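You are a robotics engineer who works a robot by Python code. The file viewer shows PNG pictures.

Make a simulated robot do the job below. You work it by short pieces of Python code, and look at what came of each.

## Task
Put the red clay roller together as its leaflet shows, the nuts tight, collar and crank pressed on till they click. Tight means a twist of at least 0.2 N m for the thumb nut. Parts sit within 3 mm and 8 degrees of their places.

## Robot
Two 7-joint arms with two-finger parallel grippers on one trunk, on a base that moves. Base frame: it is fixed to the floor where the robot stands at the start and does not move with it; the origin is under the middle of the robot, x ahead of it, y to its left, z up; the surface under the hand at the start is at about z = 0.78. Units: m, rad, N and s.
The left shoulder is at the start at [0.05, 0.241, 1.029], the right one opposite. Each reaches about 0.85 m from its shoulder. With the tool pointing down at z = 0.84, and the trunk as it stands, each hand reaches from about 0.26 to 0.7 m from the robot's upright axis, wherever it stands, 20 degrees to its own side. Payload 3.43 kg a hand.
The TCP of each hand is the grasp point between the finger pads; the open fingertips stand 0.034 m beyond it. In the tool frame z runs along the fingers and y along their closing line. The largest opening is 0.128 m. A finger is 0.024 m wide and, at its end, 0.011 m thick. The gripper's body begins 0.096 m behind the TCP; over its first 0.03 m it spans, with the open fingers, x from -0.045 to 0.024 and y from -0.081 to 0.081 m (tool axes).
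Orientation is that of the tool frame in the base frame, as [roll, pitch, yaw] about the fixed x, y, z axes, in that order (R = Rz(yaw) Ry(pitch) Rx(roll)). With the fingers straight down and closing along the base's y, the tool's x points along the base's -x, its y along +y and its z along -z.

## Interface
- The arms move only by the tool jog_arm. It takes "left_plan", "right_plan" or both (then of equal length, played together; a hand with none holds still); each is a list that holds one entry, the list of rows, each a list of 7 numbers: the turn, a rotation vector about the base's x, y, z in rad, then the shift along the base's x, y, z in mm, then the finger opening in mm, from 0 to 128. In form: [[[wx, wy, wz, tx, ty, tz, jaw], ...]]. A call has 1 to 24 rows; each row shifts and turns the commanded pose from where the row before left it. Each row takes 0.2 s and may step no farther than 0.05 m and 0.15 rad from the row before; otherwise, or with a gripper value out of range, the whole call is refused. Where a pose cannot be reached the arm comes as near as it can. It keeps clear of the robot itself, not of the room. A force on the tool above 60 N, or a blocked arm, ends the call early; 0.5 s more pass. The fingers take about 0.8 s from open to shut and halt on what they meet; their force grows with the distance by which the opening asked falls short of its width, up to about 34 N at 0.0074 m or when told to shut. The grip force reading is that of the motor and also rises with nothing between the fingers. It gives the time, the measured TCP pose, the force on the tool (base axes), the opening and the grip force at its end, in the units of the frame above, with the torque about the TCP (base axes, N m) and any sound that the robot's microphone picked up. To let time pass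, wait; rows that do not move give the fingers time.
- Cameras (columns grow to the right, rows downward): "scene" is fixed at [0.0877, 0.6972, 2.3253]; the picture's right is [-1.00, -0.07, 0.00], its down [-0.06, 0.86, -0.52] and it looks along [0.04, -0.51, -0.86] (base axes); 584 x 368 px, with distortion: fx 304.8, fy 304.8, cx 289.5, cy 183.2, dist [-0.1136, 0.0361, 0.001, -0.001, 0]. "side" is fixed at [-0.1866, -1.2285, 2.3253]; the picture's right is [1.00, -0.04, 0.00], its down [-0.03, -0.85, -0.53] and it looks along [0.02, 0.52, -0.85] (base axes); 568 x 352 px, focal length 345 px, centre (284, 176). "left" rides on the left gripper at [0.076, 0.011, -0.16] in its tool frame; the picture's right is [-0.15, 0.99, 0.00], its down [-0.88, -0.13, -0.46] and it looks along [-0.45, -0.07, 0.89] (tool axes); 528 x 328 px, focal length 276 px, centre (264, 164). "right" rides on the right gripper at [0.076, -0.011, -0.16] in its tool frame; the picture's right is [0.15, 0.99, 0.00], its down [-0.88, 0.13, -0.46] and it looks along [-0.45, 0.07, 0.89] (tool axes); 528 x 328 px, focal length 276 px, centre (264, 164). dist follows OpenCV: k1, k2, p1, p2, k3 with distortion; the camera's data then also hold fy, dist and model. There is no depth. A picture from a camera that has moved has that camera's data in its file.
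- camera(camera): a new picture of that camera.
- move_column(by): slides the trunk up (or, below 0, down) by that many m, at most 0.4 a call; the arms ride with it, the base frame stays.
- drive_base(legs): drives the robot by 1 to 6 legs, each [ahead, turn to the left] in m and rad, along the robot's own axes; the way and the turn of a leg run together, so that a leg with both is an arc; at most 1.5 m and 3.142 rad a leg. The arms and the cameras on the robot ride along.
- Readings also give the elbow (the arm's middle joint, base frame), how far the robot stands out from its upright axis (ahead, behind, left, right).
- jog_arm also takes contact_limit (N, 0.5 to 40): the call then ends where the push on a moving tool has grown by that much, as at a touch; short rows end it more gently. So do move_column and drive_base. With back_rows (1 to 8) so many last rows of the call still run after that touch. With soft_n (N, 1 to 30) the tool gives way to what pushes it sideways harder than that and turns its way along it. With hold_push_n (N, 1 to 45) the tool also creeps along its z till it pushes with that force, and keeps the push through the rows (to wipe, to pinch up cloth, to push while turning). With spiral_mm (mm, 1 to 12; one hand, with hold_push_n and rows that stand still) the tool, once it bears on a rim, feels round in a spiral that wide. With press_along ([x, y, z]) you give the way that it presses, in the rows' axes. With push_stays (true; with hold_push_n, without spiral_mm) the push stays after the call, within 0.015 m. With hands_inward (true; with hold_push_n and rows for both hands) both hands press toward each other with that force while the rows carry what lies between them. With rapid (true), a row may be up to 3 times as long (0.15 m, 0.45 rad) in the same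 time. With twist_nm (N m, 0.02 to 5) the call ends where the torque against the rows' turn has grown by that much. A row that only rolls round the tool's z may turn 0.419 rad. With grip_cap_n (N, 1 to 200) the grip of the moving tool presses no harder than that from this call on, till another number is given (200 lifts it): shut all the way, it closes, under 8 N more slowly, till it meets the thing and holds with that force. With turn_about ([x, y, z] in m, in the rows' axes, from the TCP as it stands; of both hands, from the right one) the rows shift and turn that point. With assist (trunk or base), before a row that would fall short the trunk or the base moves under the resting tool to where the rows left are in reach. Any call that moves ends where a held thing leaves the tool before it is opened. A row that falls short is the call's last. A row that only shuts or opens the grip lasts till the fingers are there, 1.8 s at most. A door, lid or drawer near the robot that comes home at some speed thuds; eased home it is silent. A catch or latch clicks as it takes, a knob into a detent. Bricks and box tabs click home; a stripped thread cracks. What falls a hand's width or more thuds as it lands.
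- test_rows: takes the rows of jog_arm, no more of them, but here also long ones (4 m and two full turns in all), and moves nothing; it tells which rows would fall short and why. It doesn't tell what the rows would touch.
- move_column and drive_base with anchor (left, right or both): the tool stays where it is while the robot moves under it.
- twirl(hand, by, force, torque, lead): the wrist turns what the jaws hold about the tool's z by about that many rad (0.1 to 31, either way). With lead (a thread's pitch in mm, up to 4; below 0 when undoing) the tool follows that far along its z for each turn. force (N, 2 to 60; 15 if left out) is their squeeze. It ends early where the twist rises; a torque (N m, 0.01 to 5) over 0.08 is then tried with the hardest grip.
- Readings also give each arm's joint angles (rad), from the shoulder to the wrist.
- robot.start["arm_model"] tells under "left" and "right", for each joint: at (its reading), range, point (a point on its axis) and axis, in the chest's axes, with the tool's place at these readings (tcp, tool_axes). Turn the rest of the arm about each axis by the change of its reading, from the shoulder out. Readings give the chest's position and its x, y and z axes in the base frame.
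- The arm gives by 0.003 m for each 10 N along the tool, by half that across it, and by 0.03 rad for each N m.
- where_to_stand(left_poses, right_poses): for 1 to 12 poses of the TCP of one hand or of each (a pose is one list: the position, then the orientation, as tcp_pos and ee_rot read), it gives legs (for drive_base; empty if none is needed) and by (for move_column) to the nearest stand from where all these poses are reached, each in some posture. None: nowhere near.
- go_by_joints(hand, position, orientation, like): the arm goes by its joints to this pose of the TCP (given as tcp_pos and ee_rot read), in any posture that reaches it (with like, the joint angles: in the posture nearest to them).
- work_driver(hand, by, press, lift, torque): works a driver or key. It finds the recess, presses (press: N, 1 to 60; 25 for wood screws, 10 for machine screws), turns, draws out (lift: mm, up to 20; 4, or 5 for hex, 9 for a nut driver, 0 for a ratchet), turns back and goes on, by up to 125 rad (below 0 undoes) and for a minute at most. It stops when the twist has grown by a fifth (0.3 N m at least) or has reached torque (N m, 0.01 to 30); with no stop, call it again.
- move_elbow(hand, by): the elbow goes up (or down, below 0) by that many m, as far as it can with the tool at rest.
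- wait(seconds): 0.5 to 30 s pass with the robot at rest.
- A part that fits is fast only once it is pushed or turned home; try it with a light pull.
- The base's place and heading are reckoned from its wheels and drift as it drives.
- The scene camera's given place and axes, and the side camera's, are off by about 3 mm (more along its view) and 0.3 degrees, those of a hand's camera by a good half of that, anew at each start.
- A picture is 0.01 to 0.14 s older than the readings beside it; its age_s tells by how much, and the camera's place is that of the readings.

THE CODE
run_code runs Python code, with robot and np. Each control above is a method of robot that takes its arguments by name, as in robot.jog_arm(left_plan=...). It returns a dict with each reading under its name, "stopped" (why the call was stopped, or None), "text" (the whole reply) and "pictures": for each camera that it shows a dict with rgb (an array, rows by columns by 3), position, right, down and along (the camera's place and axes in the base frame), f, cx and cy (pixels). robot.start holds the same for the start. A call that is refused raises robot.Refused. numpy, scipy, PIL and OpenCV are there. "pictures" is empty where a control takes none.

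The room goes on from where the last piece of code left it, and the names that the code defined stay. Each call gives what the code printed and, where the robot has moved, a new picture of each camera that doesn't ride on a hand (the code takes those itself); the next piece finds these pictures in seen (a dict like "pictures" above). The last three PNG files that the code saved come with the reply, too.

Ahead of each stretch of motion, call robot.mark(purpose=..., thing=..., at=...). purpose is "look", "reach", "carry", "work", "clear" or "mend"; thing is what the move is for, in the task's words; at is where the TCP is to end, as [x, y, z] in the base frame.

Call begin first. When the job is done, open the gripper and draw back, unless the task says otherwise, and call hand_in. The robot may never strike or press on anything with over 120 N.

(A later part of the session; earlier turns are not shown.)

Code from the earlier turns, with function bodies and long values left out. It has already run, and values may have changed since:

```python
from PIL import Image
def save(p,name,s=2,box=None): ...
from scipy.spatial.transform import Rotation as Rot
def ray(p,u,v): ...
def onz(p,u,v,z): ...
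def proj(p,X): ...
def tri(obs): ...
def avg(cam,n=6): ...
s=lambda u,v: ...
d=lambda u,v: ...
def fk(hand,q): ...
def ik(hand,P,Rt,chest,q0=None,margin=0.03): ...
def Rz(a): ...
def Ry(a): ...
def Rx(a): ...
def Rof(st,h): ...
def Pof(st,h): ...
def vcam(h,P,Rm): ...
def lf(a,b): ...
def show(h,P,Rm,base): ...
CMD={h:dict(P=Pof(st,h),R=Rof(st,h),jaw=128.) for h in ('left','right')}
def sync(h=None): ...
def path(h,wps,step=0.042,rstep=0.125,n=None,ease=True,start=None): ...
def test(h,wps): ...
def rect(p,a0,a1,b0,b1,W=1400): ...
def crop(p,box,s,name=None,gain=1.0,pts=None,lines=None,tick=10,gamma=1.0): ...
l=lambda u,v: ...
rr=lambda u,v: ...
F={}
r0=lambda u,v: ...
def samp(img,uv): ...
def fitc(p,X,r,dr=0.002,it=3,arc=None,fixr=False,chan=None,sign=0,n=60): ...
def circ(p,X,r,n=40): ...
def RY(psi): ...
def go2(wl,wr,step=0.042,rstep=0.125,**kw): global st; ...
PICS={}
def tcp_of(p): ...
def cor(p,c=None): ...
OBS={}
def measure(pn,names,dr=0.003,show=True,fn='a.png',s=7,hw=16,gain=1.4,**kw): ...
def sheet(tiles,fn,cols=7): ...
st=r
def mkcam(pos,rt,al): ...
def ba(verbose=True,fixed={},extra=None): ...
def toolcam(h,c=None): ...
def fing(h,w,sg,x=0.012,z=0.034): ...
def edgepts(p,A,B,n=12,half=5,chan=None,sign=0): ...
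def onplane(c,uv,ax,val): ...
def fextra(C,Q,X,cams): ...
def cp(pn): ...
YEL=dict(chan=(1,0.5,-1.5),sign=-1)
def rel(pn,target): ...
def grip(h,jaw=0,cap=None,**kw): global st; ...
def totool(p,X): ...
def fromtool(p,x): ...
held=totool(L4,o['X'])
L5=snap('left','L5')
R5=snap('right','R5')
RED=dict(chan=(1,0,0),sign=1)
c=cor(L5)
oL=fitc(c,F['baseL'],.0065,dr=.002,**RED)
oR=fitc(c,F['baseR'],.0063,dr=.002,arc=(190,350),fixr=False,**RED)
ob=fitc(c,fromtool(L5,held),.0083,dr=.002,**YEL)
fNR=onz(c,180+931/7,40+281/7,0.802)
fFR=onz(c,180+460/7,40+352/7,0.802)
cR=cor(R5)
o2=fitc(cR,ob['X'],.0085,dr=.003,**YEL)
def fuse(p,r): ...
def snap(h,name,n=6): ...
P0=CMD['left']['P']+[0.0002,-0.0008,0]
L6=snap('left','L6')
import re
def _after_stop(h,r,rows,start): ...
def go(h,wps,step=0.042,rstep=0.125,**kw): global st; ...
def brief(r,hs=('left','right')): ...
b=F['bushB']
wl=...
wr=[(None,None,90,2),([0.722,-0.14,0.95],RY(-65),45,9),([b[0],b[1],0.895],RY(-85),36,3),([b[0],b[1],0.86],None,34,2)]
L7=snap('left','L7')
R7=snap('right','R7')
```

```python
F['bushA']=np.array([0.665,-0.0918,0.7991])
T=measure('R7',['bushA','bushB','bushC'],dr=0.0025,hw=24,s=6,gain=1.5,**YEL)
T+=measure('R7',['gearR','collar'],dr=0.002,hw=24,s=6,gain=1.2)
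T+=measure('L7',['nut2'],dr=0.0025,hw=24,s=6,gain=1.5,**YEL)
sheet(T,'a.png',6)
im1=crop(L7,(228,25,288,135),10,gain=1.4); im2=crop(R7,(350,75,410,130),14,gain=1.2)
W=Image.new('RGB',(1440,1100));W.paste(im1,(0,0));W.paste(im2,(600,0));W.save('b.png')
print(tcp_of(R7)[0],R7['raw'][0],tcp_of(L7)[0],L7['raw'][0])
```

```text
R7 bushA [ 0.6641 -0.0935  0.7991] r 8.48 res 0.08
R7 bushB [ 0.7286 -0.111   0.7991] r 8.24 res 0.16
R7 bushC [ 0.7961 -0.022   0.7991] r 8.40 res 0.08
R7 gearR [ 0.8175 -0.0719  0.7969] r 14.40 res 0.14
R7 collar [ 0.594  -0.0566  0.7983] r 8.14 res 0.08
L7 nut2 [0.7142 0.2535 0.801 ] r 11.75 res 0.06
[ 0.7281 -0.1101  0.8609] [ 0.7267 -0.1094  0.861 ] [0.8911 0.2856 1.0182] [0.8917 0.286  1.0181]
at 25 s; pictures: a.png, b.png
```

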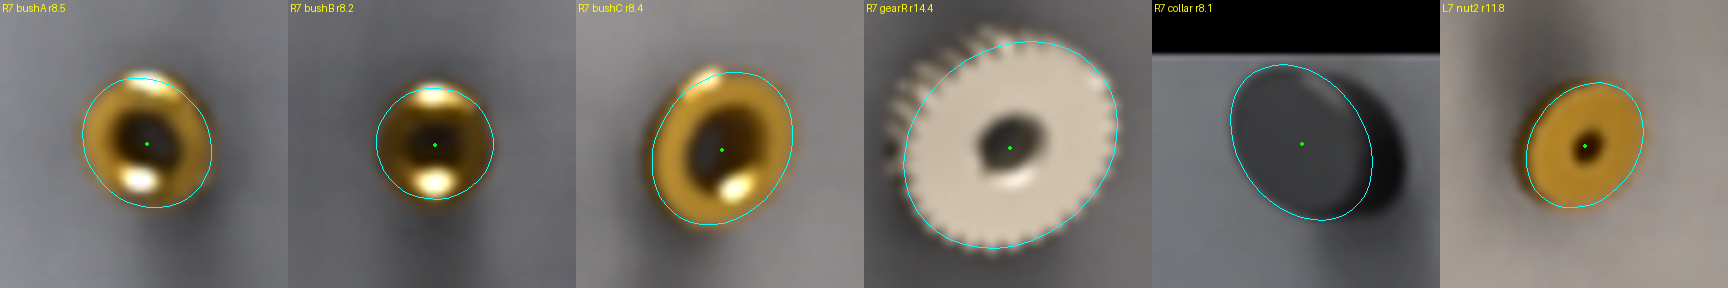

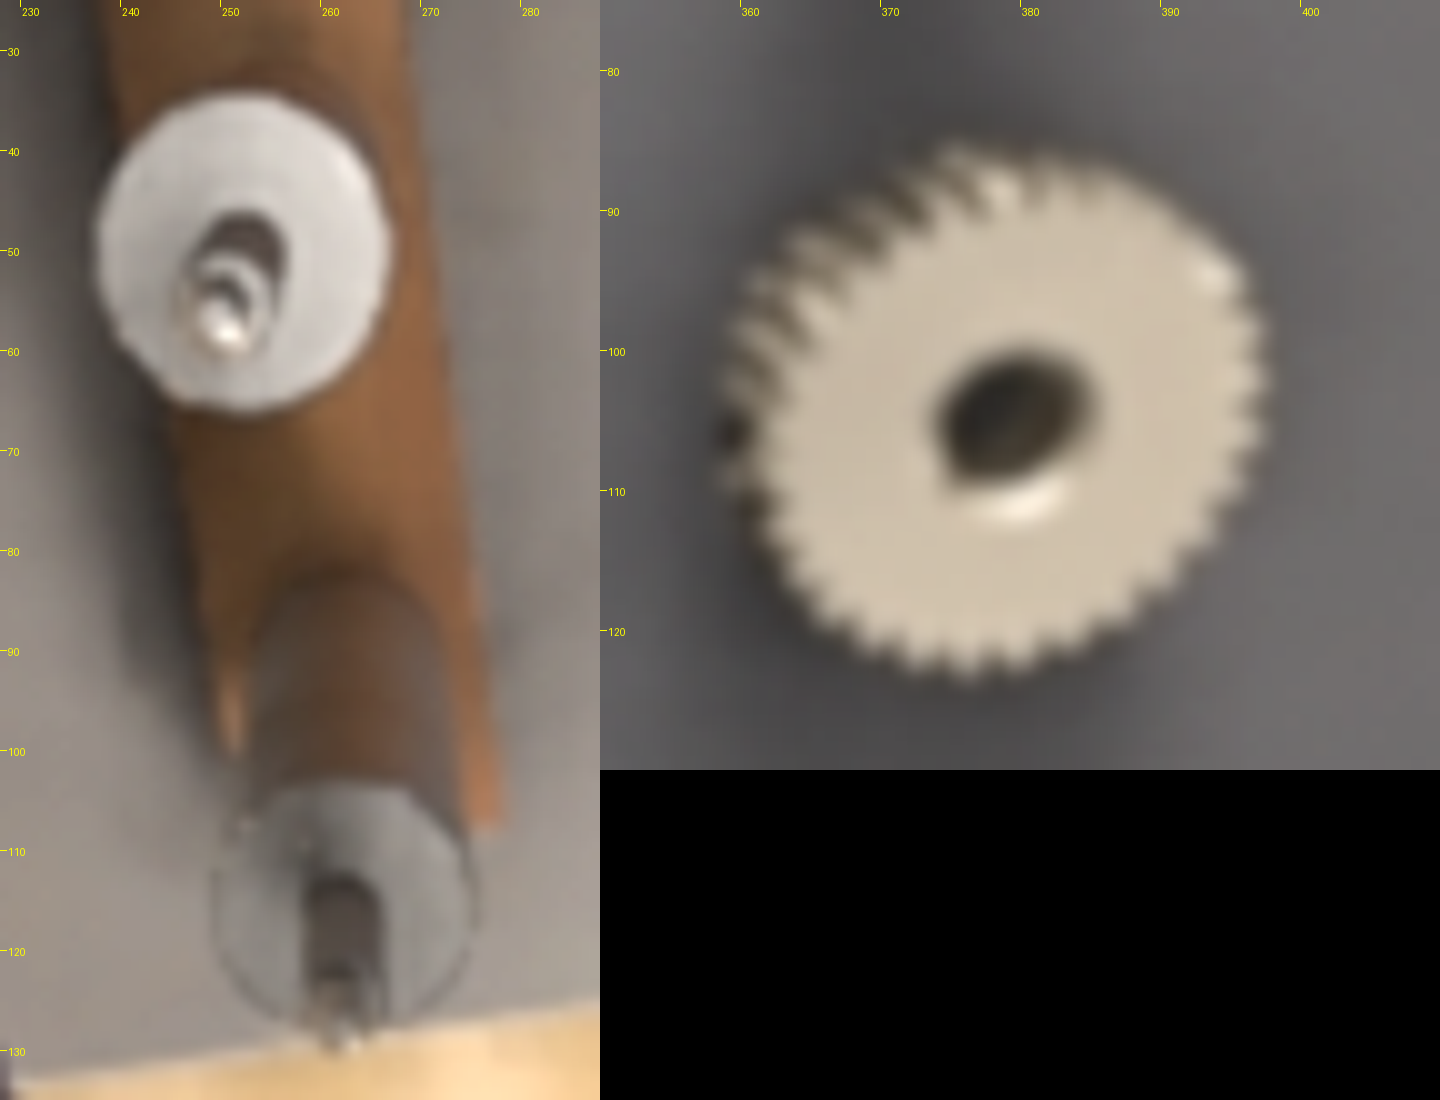

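```python
import inspect
b=onz(cor(R7),*OBS['R7','bushB'],0.7991)
tg=rel('R7',[b[0],b[1],0.828]);print(tg)
r=go('right',[(tg+[0,0,.008],None,28,2),(tg,None,26,2)])
r=grip('right',0,cap=20)
R8=snap('right','R8'); o=fitc(cor(R8),b,.0083,dr=.002,**YEL); held=totool(R8,o['X']); print(o,held,tcp_of(R8)[0])
crop(R8,(220,100,320,180),8,'a.png',gain=1.8,lines=[circ(cor(R8),o['X'],o['r'])])
hL=F['baseL']
wr=[([0.731,-0.108,0.85],None,0,1),([0.74,-0.08,0.875],None,0,1),([0.746,-0.04,0.885],None,0,1),([0.746,0.0,0.885],None,0,1),([0.738,0.04,0.883],None,0,1),([0.71,0.067,0.877],None,0,1),([0.687,0.074,0.866],None,0,1),([hL[0],hL[1],0.853],None,0,1)]
test('right',wr)
```

```text
[ 0.7296 -0.1111  0.8271]
t 25.9 stopped: None
  right P [0.7287, -0.1123, 0.8291] rpy [3.141, 0.001, 1.657] F [0.4, 0.5, 0.4] T [0.01, -0.01, 0.03] w 0.0257 g 0.1
  > right joints allow a turn about the tool's z of: [3.491, -2.618]
  err mm [-0.9 -1.2  2. ] deg [-0.05 -0.04 -0.06]
t 26.8 stopped: None
  right P [0.7288, -0.1122, 0.829] rpy [3.141, 0.001, 1.657] F [-0.15, 0.18, -0.27] T [-0.03, -0.03, 0.02] w 0.016 g 19.4
  > right joints allow a turn about the tool's z of: [3.491, -2.618]
{'X': array([ 0.7286, -0.1113,  0.7991]), 'r': np.float64(0.008611432733986653), 'uv': array([262.8321, 139.4105]), 'res': np.float64(0.21615198703413796), 'n': 50} [ 0.0006 -0.0002  0.0298] [ 0.7289 -0.1119  0.8289]
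every row is in reach
at 27 s; pictures: scene, side, a.png
```

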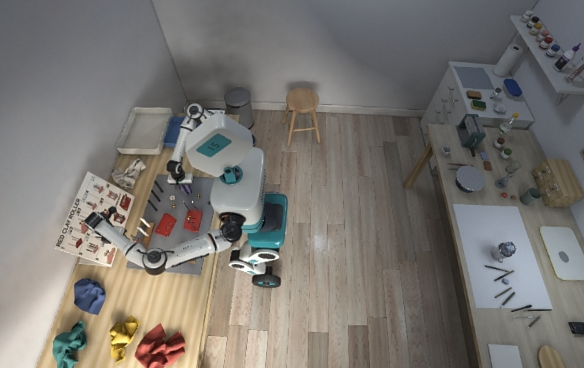

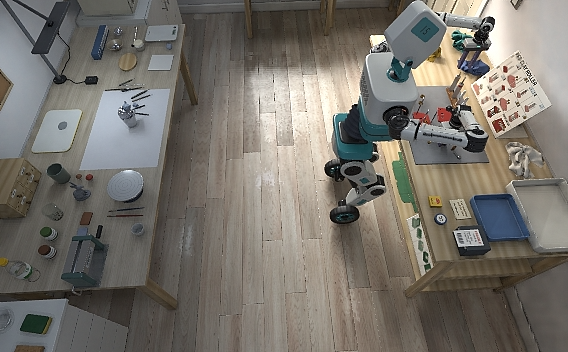

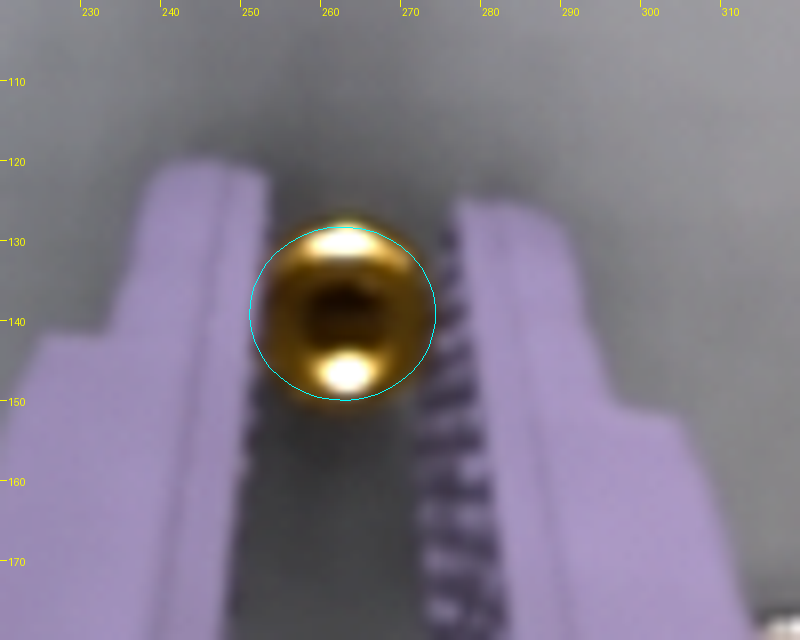

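```python
robot.mark(purpose="carry",thing="bush",at=[hL[0],hL[1],0.837])
r=go('right',wr)
R9=snap('right','R9'); c=cor(R9); print(tcp_of(R9)[0])
ob=fitc(c,fromtool(R9,held),.0083,dr=.002,**YEL); print(ob,totool(R9,ob['X']))
oL=fitc(c,F['baseL'],.0063,dr=.002,arc=(15,175),**RED); print(oL)
o1=fitc(c,F['baseR']+[0,0,.005],.0083,dr=.002,**YEL); print(o1)
crop(R9,(190,40,340,190),8,'a.png',gain=1.6,lines=[circ(c,o['X'],o['r']) for o in (oL,o1,ob)])
```

```text
t 28.8 stopped: None
  right P [0.6823, 0.0728, 0.8521] rpy [3.141, 0.001, 1.657] F [0.8, -0.4, 0.3] T [-0.02, 0.0, 0.0] w 0.016 g 19.5
  > right joints allow a turn about the tool's z of: [3.142, -2.967]
  err mm [ 1.4 -2.7 -0.9] deg [-0.05 -0.04 -0.06]
[0.6822 0.0737 0.8527]
{'X': array([0.6824, 0.0763, 0.8229]), 'r': np.float64(0.00801000776035619), 'uv': array([264.0474, 137.0766]), 'res': np.float64(0.19026499312683073), 'n': 46} [0.0026 0.0004 0.0298]
{'X': array([0.6815, 0.0725, 0.8021]), 'r': np.float64(0.007579816507239351), 'uv': array([261.9856, 131.5864]), 'res': np.float64(0.04294449053021529), 'n': 58}
{'X': array([0.6809, 0.0454, 0.8071]), 'r': np.float64(0.008570404011940237), 'uv': array([253.8733, 163.2279]), 'res': np.float64(0.10968038834549401), 'n': 42}
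at 29 s; pictures: scene, side, a.png
```

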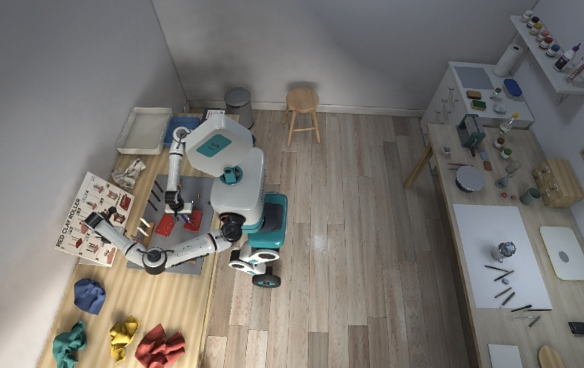

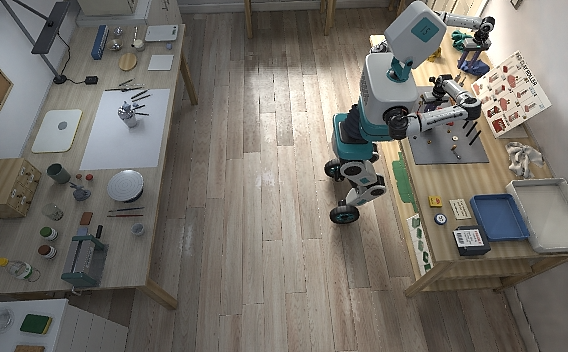

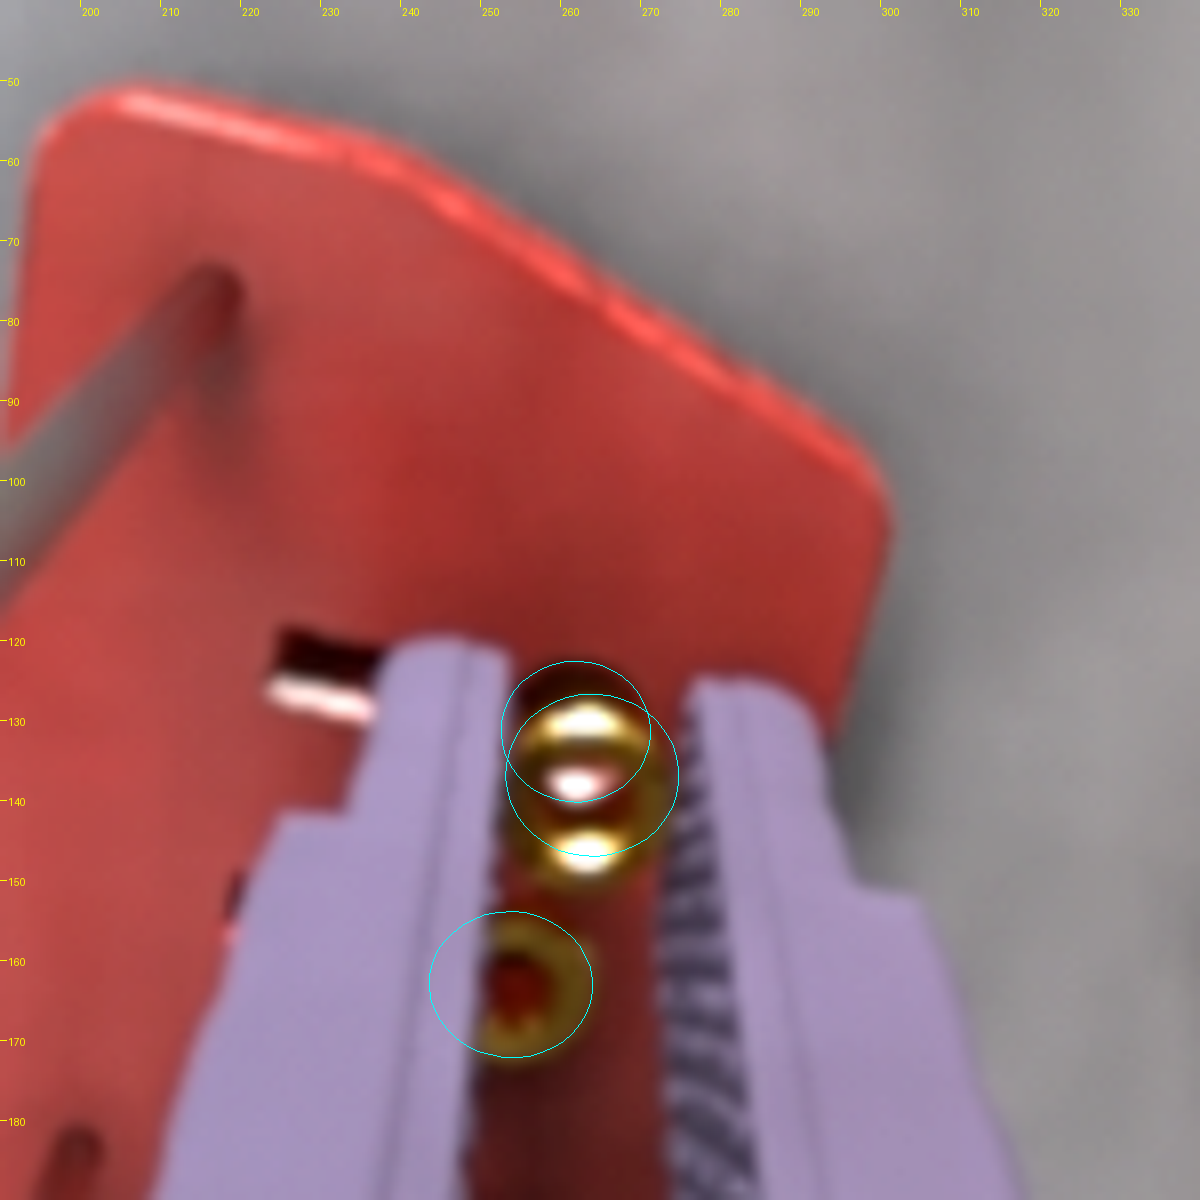

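```python
o=fitc(c,[0.6390,0.1066,0.802],.003,dr=.002,arc=(-20,130),fixr=True,chan=(1,0,0),sign=1);print('NL',o)
o2=fitc(c,[0.6385,0.0125,0.802],.003,dr=.002,arc=(0,150),fixr=True,chan=(1,0,0),sign=1);print('NR',o2)
oL=fitc(c,F['baseL']+[0.001,-0.001,-0.001],.0063,dr=.002,arc=(30,150),fixr=True,**RED); print(oL)
print('bush1',onz(c,254,163.4,0.807)); hb=onz(c,262.8,140.1,0.8229); print('held',hb)
crop(R9,(190,60,300,195),8,'a.png',gain=1.6,lines=[circ(c,q['X'],q['r']) for q in (o,o2,oL)]+[circ(c,hb,.0084)])
```

```text
NL {'X': array([0.6391, 0.1065, 0.802 ]), 'r': 0.003, 'uv': array([216.5364,  77.0042]), 'res': np.float64(0.03414280860644285), 'n': 60}
NR {'X': array([0.6386, 0.0118, 0.802 ]), 'r': 0.003, 'uv': array([199.7483, 183.6431]), 'res': np.float64(0.10362383427563236), 'n': 60}
{'X': array([0.6816, 0.0736, 0.8011]), 'r': 0.0063, 'uv': array([262.3913, 129.9266]), 'res': np.float64(0.13630872938099173), 'n': 60}
bush1 [0.681  0.0452 0.807 ]
held [0.682  0.0737 0.8229]
at 29 s; pictures: a.png
```

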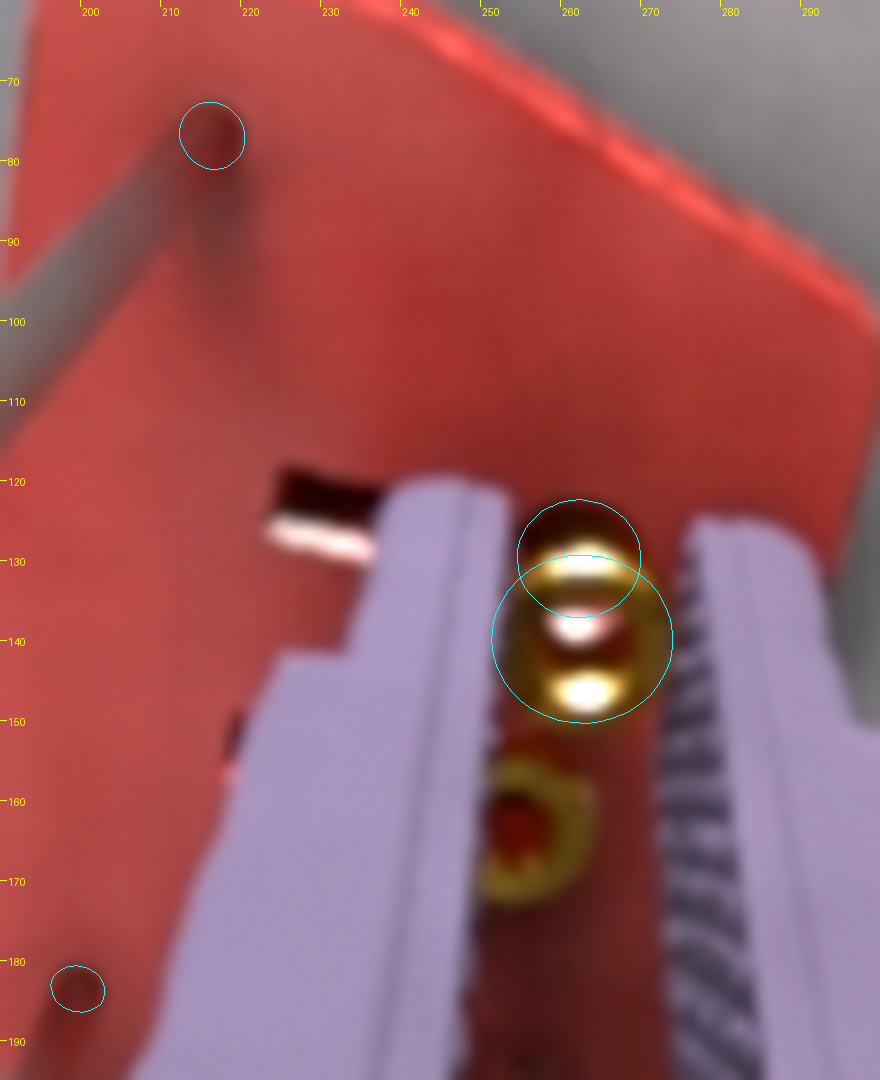

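```python
P0=CMD['right']['P']+[-0.0007,0.0002,0]
r=go('right',[(P0+[0,0,-.005],None,0,1),(P0+[0,0,-.019],None,0,6)],contact_limit=6)
R10=snap('right','R10'); print(tcp_of(R10)[0]); crop(R10,(190,60,340,200),7,'a.png',gain=1.8)
c=cor(L7)
for n,a,b_ in [('red top',(252.3,50.1),(160+938/7,130+367/7)),('plain top',(262.2,115.6),(160+1183/7,130+340/7)),('red tip',(250.3,57.2),(160+962/7,130+484/7)),('plain tip',(262,128),(160+1213/7,130+414/7))]:
    print(n,tri([(c,*a),(cp('L1'),*b_)]))
print(tri([(c,252.3,50.1),(cp('R1'),235+1443/5,857/5),(cp('L2'),277/2.8,666/2.8)]))
```

```text
t 30.5 stopped: stopped in row 6 (right hand): the force on the tool changed by as much as was asked; the commanded pose now lies on the row's line, as far along as the tool got
  right P [0.6811, 0.0741, 0.8423] rpy [3.141, 0.003, 1.657] F [0.3, -2.2, 0.6] T [-0.05, -0.04, -0.04] w 0.016 g 19.0
  > right joints allow a turn about the tool's z of: [3.142, -2.967]
  err mm [ 0.9 -1.6  0. ] deg [-0.17 -0.05 -0.06]
[0.6803 0.0742 0.8433]
red top (array([0.8931, 0.2294, 0.9132]), [array([0. , 0.2]), array([-0.1,  0. ])])
plain top (array([0.8937, 0.2895, 0.9143]), [array([-0. ,  0.6]), array([-0.3, -0.1])])
red tip (array([0.8924, 0.2297, 0.9659]), [array([0. , 0.2]), array([-0.1, -0. ])])
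plain tip (array([0.8935, 0.2895, 0.9489]), [array([-0. ,  0.2]), array([-0.1, -0. ])])
(array([0.8931, 0.2291, 0.9144]), [array([-0.1, -0. ]), array([-0.7, -0.6]), array([-0.5,  1. ])])
at 31 s; pictures: scene, side, a.png
```

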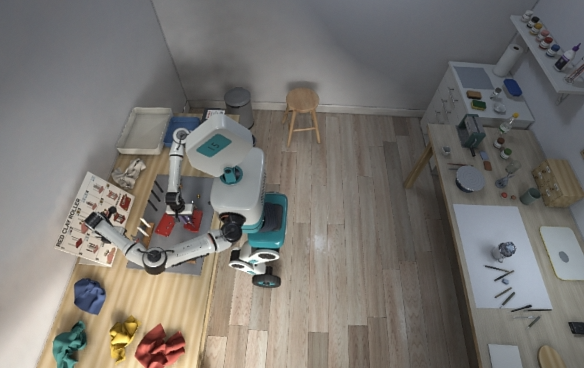

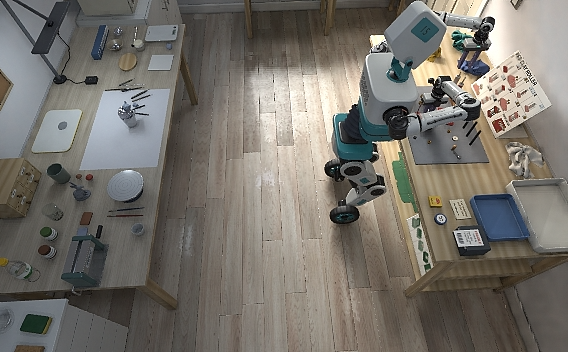

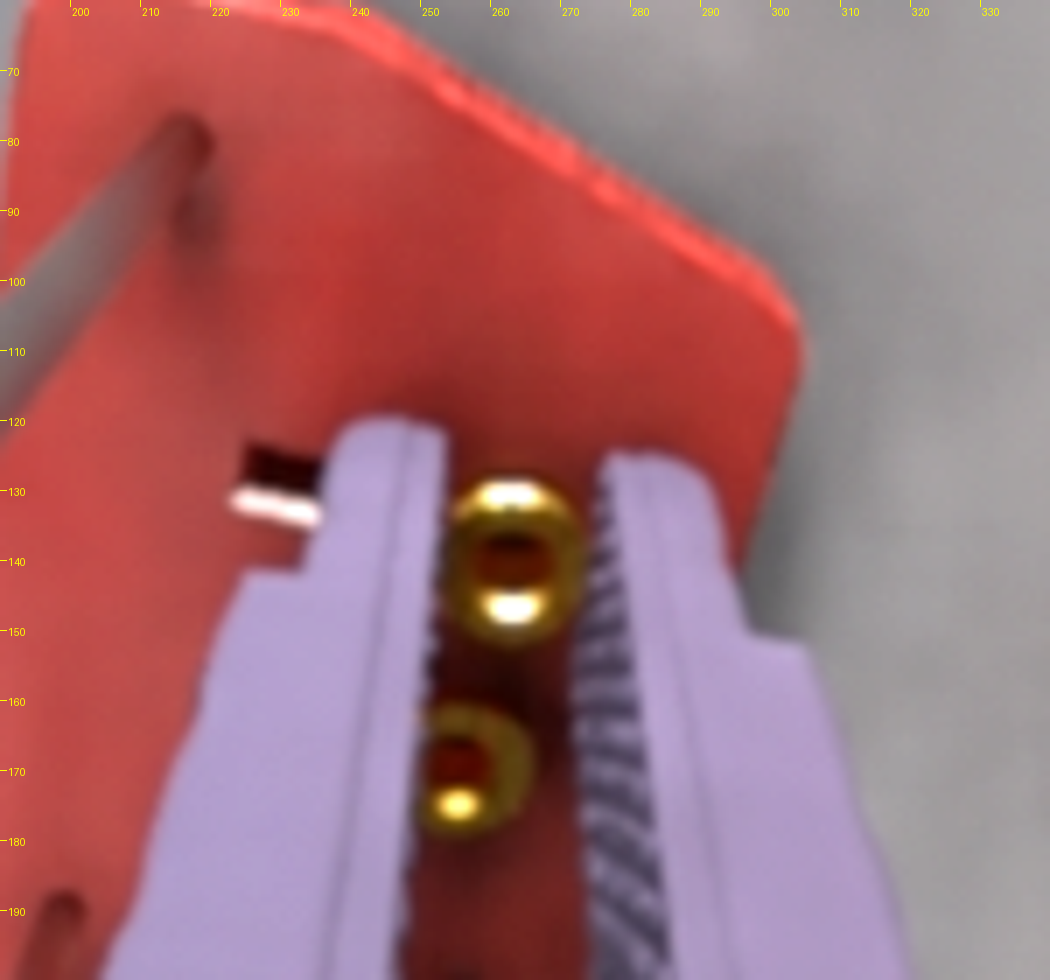

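```python
P0=CMD['right']['P']+[0.0001,-0.0006,0]
r=go('right',[(P0,None,0,1),(P0+[0,0,-.0085],None,0,5)],contact_limit=9)
R10=snap('right','R10'); print(tcp_of(R10)[0]); crop(R10,(190,60,340,200),7,'a.png',gain=1.8)
```

```text
t 32.6 stopped: stopped in row 6 (right hand): the force on the tool changed by as much as was asked; the commanded pose now lies on the row's line, as far along as the tool got
  right P [0.6806, 0.074, 0.8392] rpy [3.14, 0.001, 1.654] F [0.3, 0.2, 1.7] T [0.03, -0.02, 0.0] w 0.016 g 19.3
  > right joints allow a turn about the tool's z of: [3.142, -2.967]
  err mm [ 0.3 -1.1  0. ] deg [-0.05 -0.1  -0.23]
[0.6804 0.0745 0.8396]
at 33 s; pictures: scene, side, a.png
```

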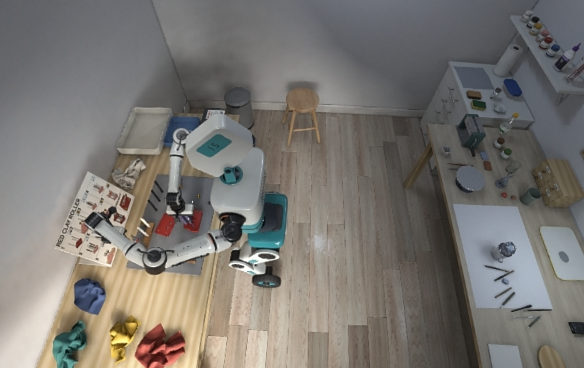

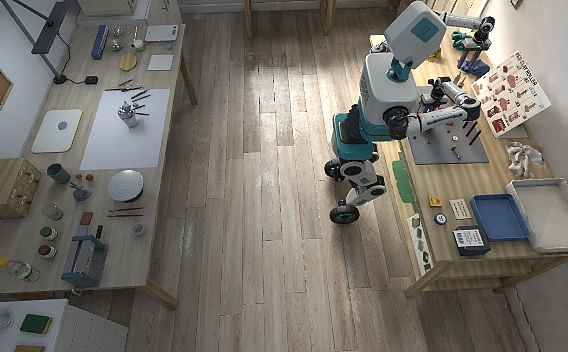

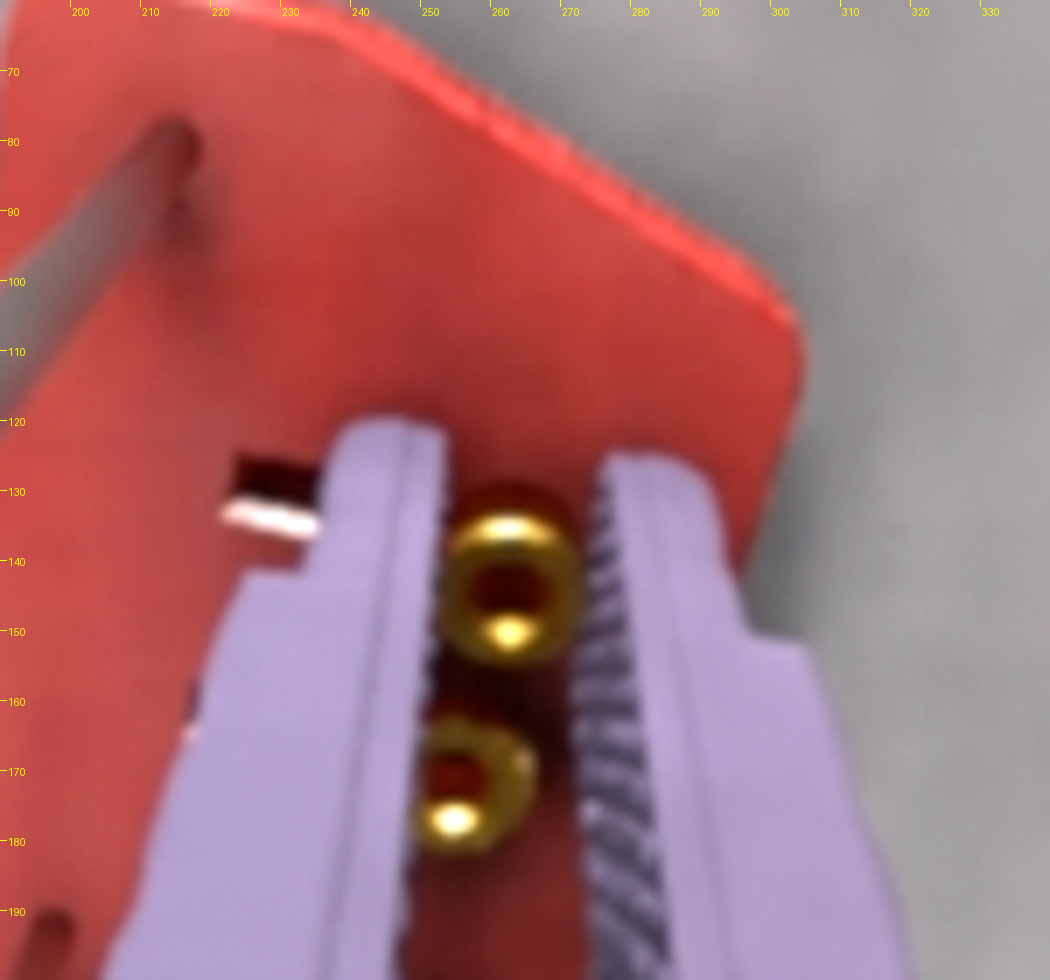

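```python
def feet(p,which,arcs):
    c=cor(p);out={}
    for n in which:
        X=np.r_[F['rod'+n][:2],0.802]; d=c['position'][:2]-X[:2]; a=np.degrees(np.arctan2(d[1],d[0]))
        o=fitc(c,X,.003,dr=.0025,arc=(a-75,a+75),fixr=True,chan=(1,0,0),sign=1,it=5); out[n]=o
    return out
for nm,p,w in (('L5',L5,['NR','FR']),('L6',L6,['NR','FR']),('R9',R9,['NR','NL']),('R10',R10,['NR','NL'])):
    fo=feet(p,w,None); print(nm,tcp_of(p)[0],{k:(v['X'],v['uv']) for k,v in fo.items()})
c=cor(R10)
o1=fitc(c,[0.6805,0.046,0.807],.0084,dr=.002,arc=(-120,100),fixr=True,**YEL); print(o1)
oa=fitc(cor(L6),fromtool(L6,[-.0005,0,.0305]),.0083,dr=.002,**YEL); print(oa)
print(tri([(c,*o1['uv']),(cor(L6),*oa['uv'])]))
ims=[crop(p,(240,115,285,190),11,gain=2.2,gamma=.8) for p in (R8,R9,R10)]
sheet([np.array(i) for i in ims],'a.png',3)
```

```text
L5 [0.6812 0.047  0.8529] {'NR': (array([0.6396, 0.0134, 0.802 ]), array([313.207 ,  80.4748])), 'FR': (array([0.6898, 0.0132, 0.802 ]), array([245.6493,  90.4835]))}
L6 [0.6814 0.048  0.8388] {'NR': (array([0.6388, 0.0152, 0.802 ]), array([317.9718,  85.3791])), 'FR': (array([0.6893, 0.0149, 0.802 ]), array([245.7279,  95.8557]))}
R9 [0.6822 0.0737 0.8527] {'NR': (array([0.6386, 0.0118, 0.802 ]), array([199.7763, 183.6563])), 'NL': (array([0.6391, 0.1065, 0.802 ]), array([216.5402,  77.0084]))}
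R10 [0.6804 0.0745 0.8396] {'NR': (array([0.6376, 0.0115, 0.802 ]), array([197.5497, 192.951 ])), 'NL': (array([0.6383, 0.107 , 0.802 ]), array([214.7602,  81.127 ]))}
{'X': array([0.6811, 0.046 , 0.807 ]), 'r': 0.0084, 'uv': array([255.7652, 171.309 ]), 'res': np.float64(0.10186520092608037), 'n': 54}
{'X': array([0.6814, 0.0485, 0.8083]), 'r': np.float64(0.008565774120496044), 'uv': array([263.9557, 141.672 ]), 'res': np.float64(0.09215471148294252), 'n': 59}
(array([0.681 , 0.0477, 0.8102]), [array([0.3, 0.1]), array([ 0.3, -0.1])])
at 33 s; pictures: a.png
```

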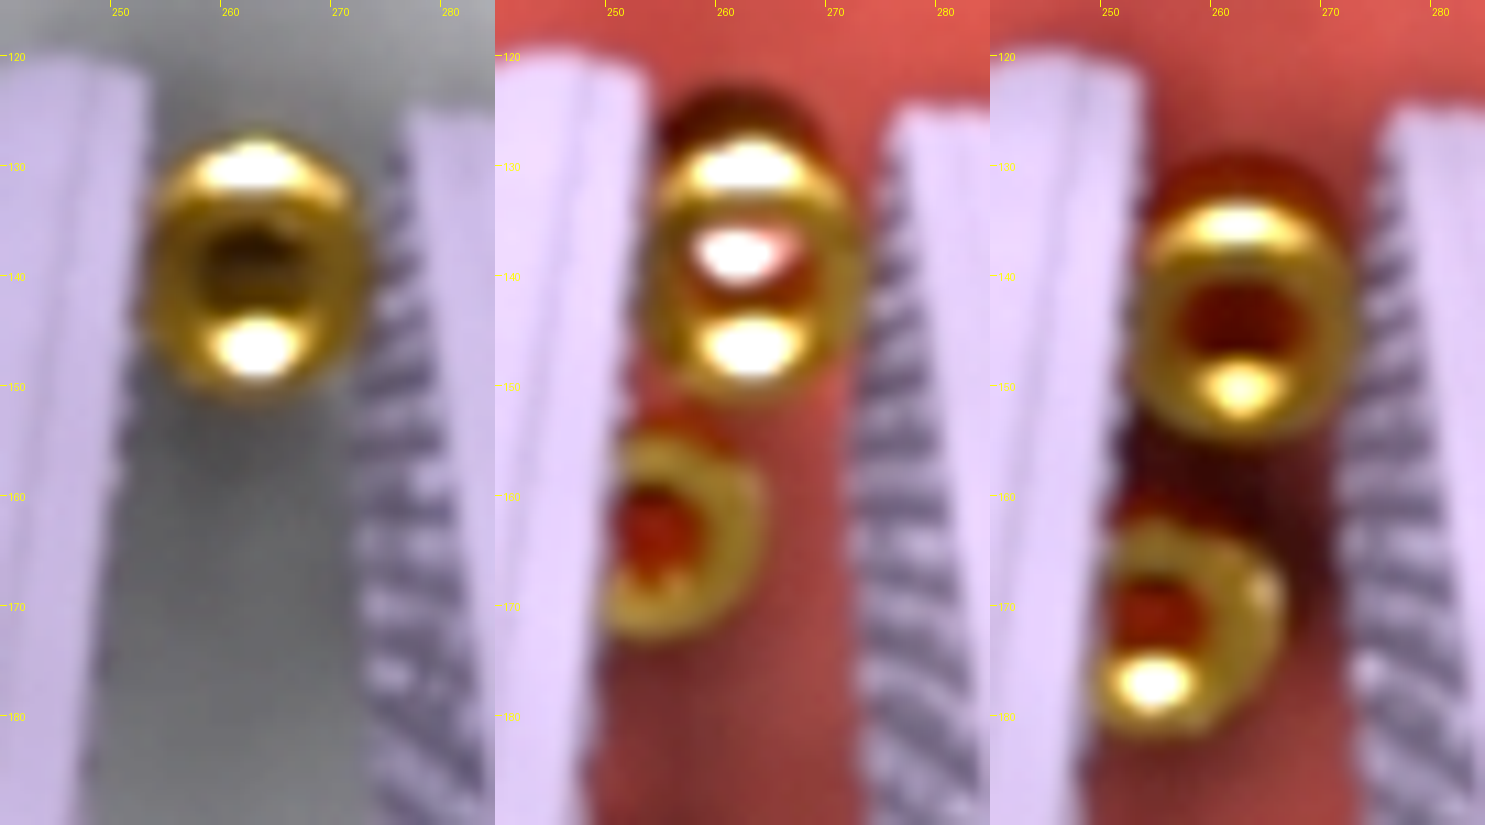

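```python
robot.mark(purpose="mend",thing="bush",at=list(CMD['right']['P']))
r=grip('right',24)
R11=snap('right','R11'); print(tcp_of(R11)[0])
ims=[crop(p,(235,115,290,190),11,gain=2.2,gamma=.8) for p in (R10,R11)]
sheet([np.array(i) for i in ims],'a.png',2)
```

```text
t 33.2 stopped: None
  right P [0.6788, 0.0747, 0.8395] rpy [3.14, 0.001, 1.654] F [0.85, -0.23, 0.74] T [-0.04, -0.03, -0.02] w 0.0237 g 0.0
  > right joints allow a turn about the tool's z of: [3.142, -2.967]
[0.6784 0.0745 0.8399]
at 33 s; pictures: scene, side, a.png
```

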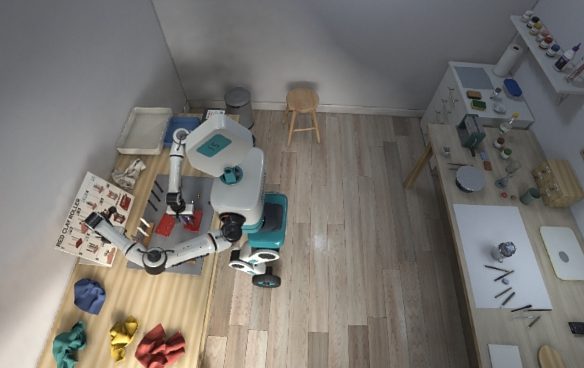

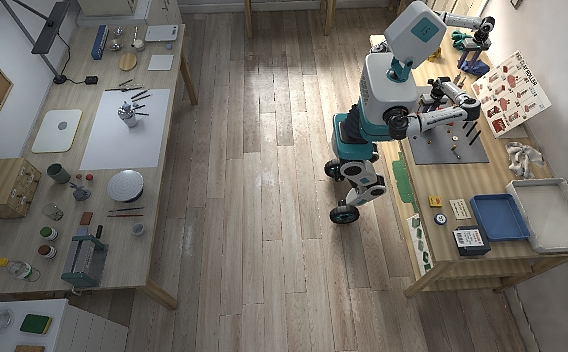

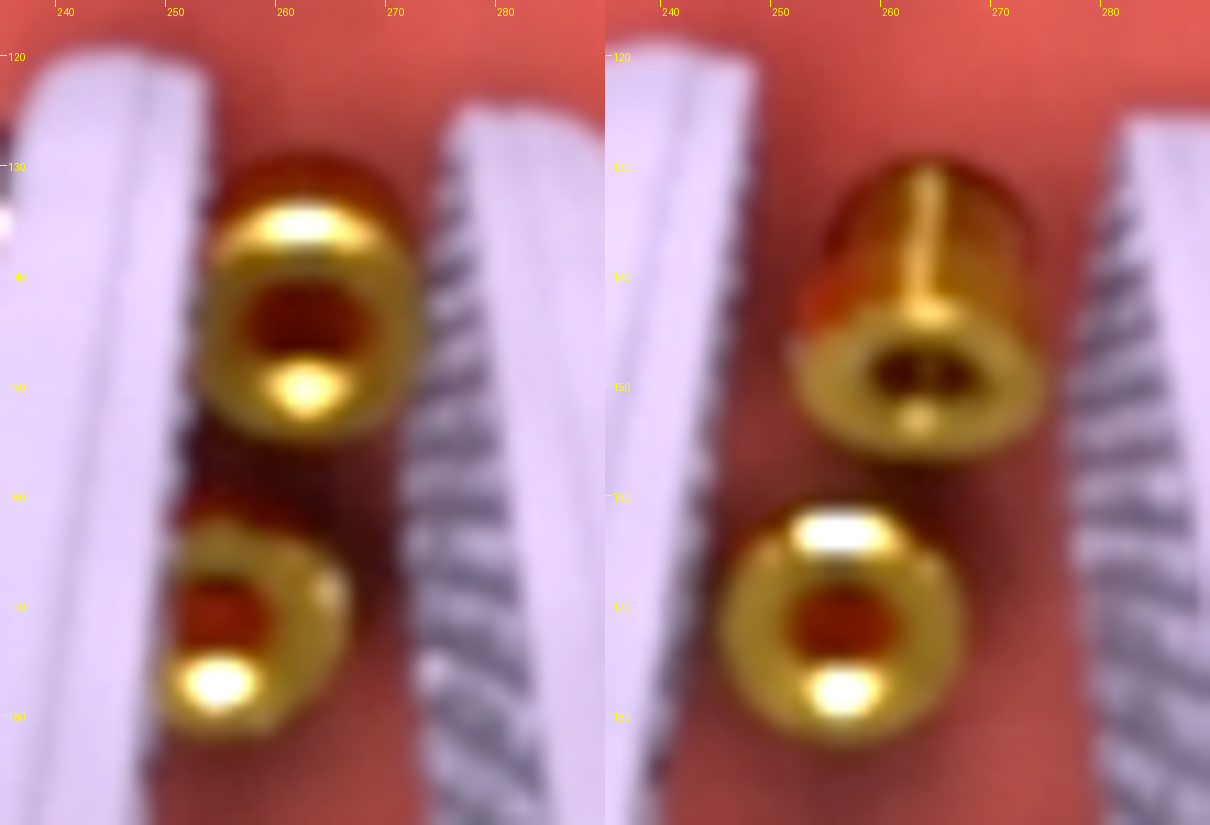

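```python
robot.mark(purpose="mend",thing="bush",at=[0.72,-0.19,0.85])
r=grip('right',0,cap=25)
P0=CMD['right']['P'].copy()
r=go('right',[(P0+[0,-0.001,.006],None,0,1),(P0+[0.002,-0.002,.03],None,0,2)])
R12=snap('right','R12'); print(tcp_of(R12)[0])
ims=[crop(p,(235,105,290,180),11,gain=2.0,gamma=.8) for p in (R11,R12)]
sheet([np.array(i) for i in ims],'a.png',2)
```

```text
t 34.2 stopped: None
  right P [0.6791, 0.074, 0.8388] rpy [3.136, -0.002, 1.653] F [1.44, 0.11, 0.49] T [-0.01, -0.08, -0.02] w 0.0161 g 19.7
  > right joints allow a turn about the tool's z of: [3.142, -2.967]
t 35.3 stopped: None
  right P [0.6818, 0.0737, 0.8696] rpy [3.14, 0.004, 1.654] F [-1.3, 1.1, -0.3] T [-0.04, 0.0, -0.01] w 0.0161 g 20.1
  > right joints allow a turn about the tool's z of: [3.316, -2.967]
  err mm [-0.5  0.6  0.4] deg [-0.22 -0.11 -0.23]
[0.681  0.0737 0.8691]
at 35 s; pictures: scene, side, a.png
```

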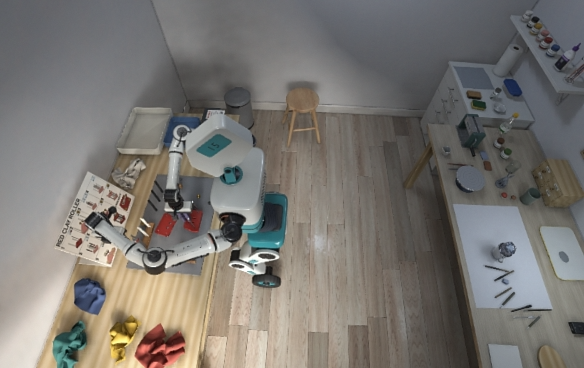

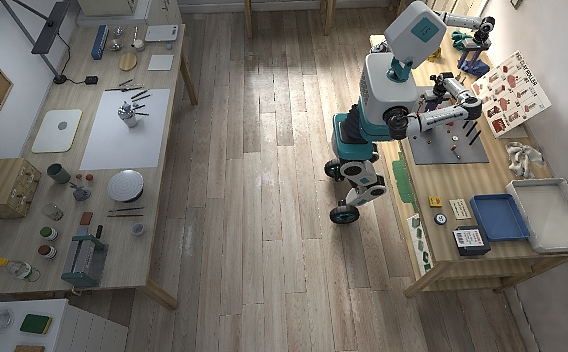

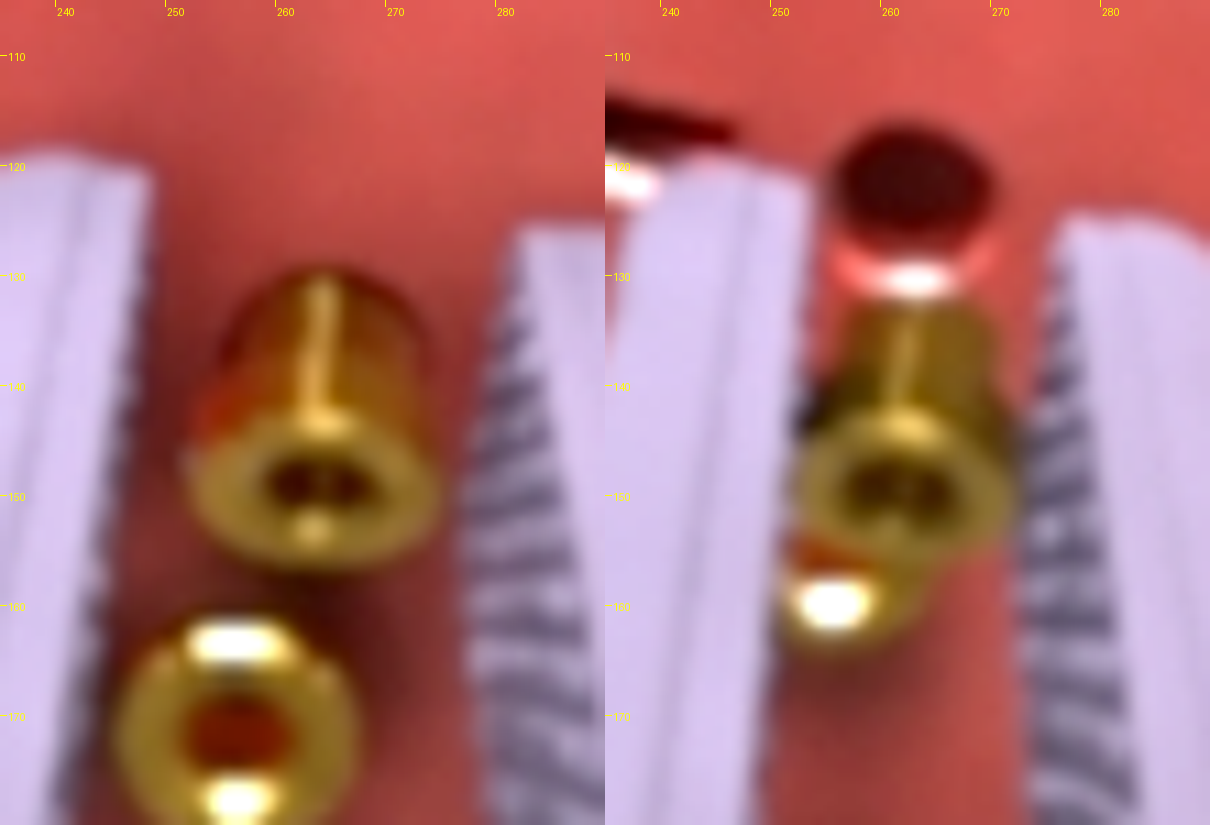

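```python
tc=toolcam('right'); top=onplane(tc,(261.7,150.2),2,0.029); th=np.radians(28.5); ax=np.array([np.sin(th),0,np.cos(th)]); bot=top+0.013*ax; print(top,bot)
R0=RY(-85)
Rt=R0@Ry(-np.radians(21)); print(Rt@ax, Rt@[0,0,1])
spot=np.array([0.737,0.135,0.7868])
Pt=spot-Rt@bot; print(Pt,'corner z',(Pt+Rt@[.012,0,.034])[2])
wr=[([0.705,0.09,0.876],R0@Ry(-.04),0,1),([0.727,0.118,0.868],R0@Ry(-.17),0,1),(Pt+[0,0,0.025],R0@Ry(-.3),0,1),(Pt+[0,0,0.008],Rt,0,1)]
test('right',wr+[(Pt,None,None)])
```

```text
[-0.0078  0.0001  0.029 ] [-0.0016  0.0001  0.0404]
[-0.0114  0.13   -0.9914] [ 0.0312 -0.357  -0.9336]
[0.7355 0.1509 0.824 ] corner z 0.787912940553944
right hand would fall short: row 2, 3, 4 (row 2: the arm would meet the robot's body; short by 0.003 m and 0.017 rad; no clear posture reaches the last pose from here; it does with the tool turned by [0.524, 0.052, 0.0] rad about the base axes; with assist the robot looks for a place from which the rows are in reach)
at 35 s; pictures: scene, side
```

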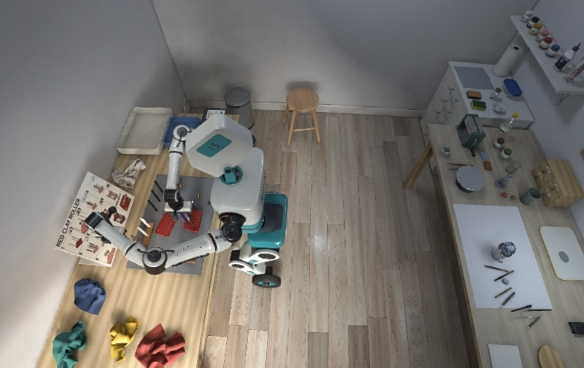

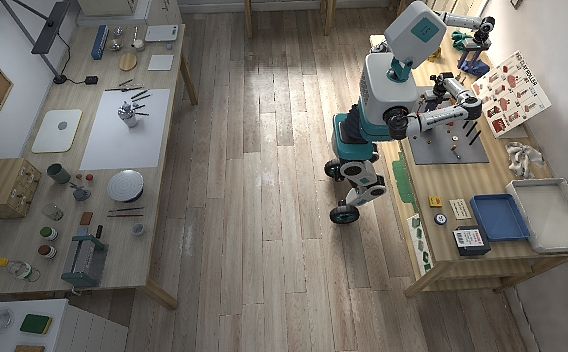

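```python
spot=np.array([0.725,-0.18,0.7868]); Pt=spot-Rt@bot
wr=[([0.71,0.068,0.88],None,0,1),([0.738,0.04,0.885],None,0,1),([0.746,0,0.885],None,0,1),([0.745,-0.042,0.885],None,0,1),([0.738,-0.085,0.882],R0@Ry(-.07),0,1),([0.73,-0.125,0.872],R0@Ry(-.17),0,1),(Pt+[0,0.008,0.028],R0@Ry(-.29),0,1),(Pt+[0,0,0.008],Rt,0,1)]
test('right',wr+[(Pt,None,None)])
rows,_=path('right',wr); ok='every row' in robot.test_rows(right_plan=[rows])['text']
if ok:
    robot.mark(purpose="mend",thing="bush",at=list(Pt))
    r=go('right',wr)
    r=go('right',[(Pt+[0,0,-.003],None,0,8)],contact_limit=2)
    R13=snap('right','R13'); print(tcp_of(R13)[0],Pt)
    crop(R13,(215,95,315,190),9,'a.png',gain=2.0,gamma=.8)
```

```text
every row is in reach
t 37.4 stopped: None
  right P [0.7238, -0.1644, 0.8323] rpy [3.132, 0.368, 1.654] F [-0.8, 0.5, -0.1] T [-0.02, -0.03, 0.01] w 0.0161 g 19.1
  > right joints allow a turn about the tool's z of: [3.316, -2.793]
  err mm [ 0.3 -0.3  0.3] deg [-0.04 -0.52 -0.04]
t 39.3 stopped: stopped in row 7 (right hand): the force on the tool changed by as much as was asked; the commanded pose now lies on the row's line, as far along as the tool got
  right P [0.7234, -0.1645, 0.825] rpy [3.137, 0.37, 1.655] F [0.4, -0.4, 0.1] T [0.02, 0.01, -0.04] w 0.0161 g 20.0
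  > right joints allow a turn about the tool's z of: [3.316, -2.793]
  err mm [-0.1 -0.4  0. ] deg [-0.18 -0.26 -0.08]
[ 0.7226 -0.1642  0.8248] [ 0.7235 -0.1641  0.824 ]
at 39 s; pictures: scene, side, a.png
```

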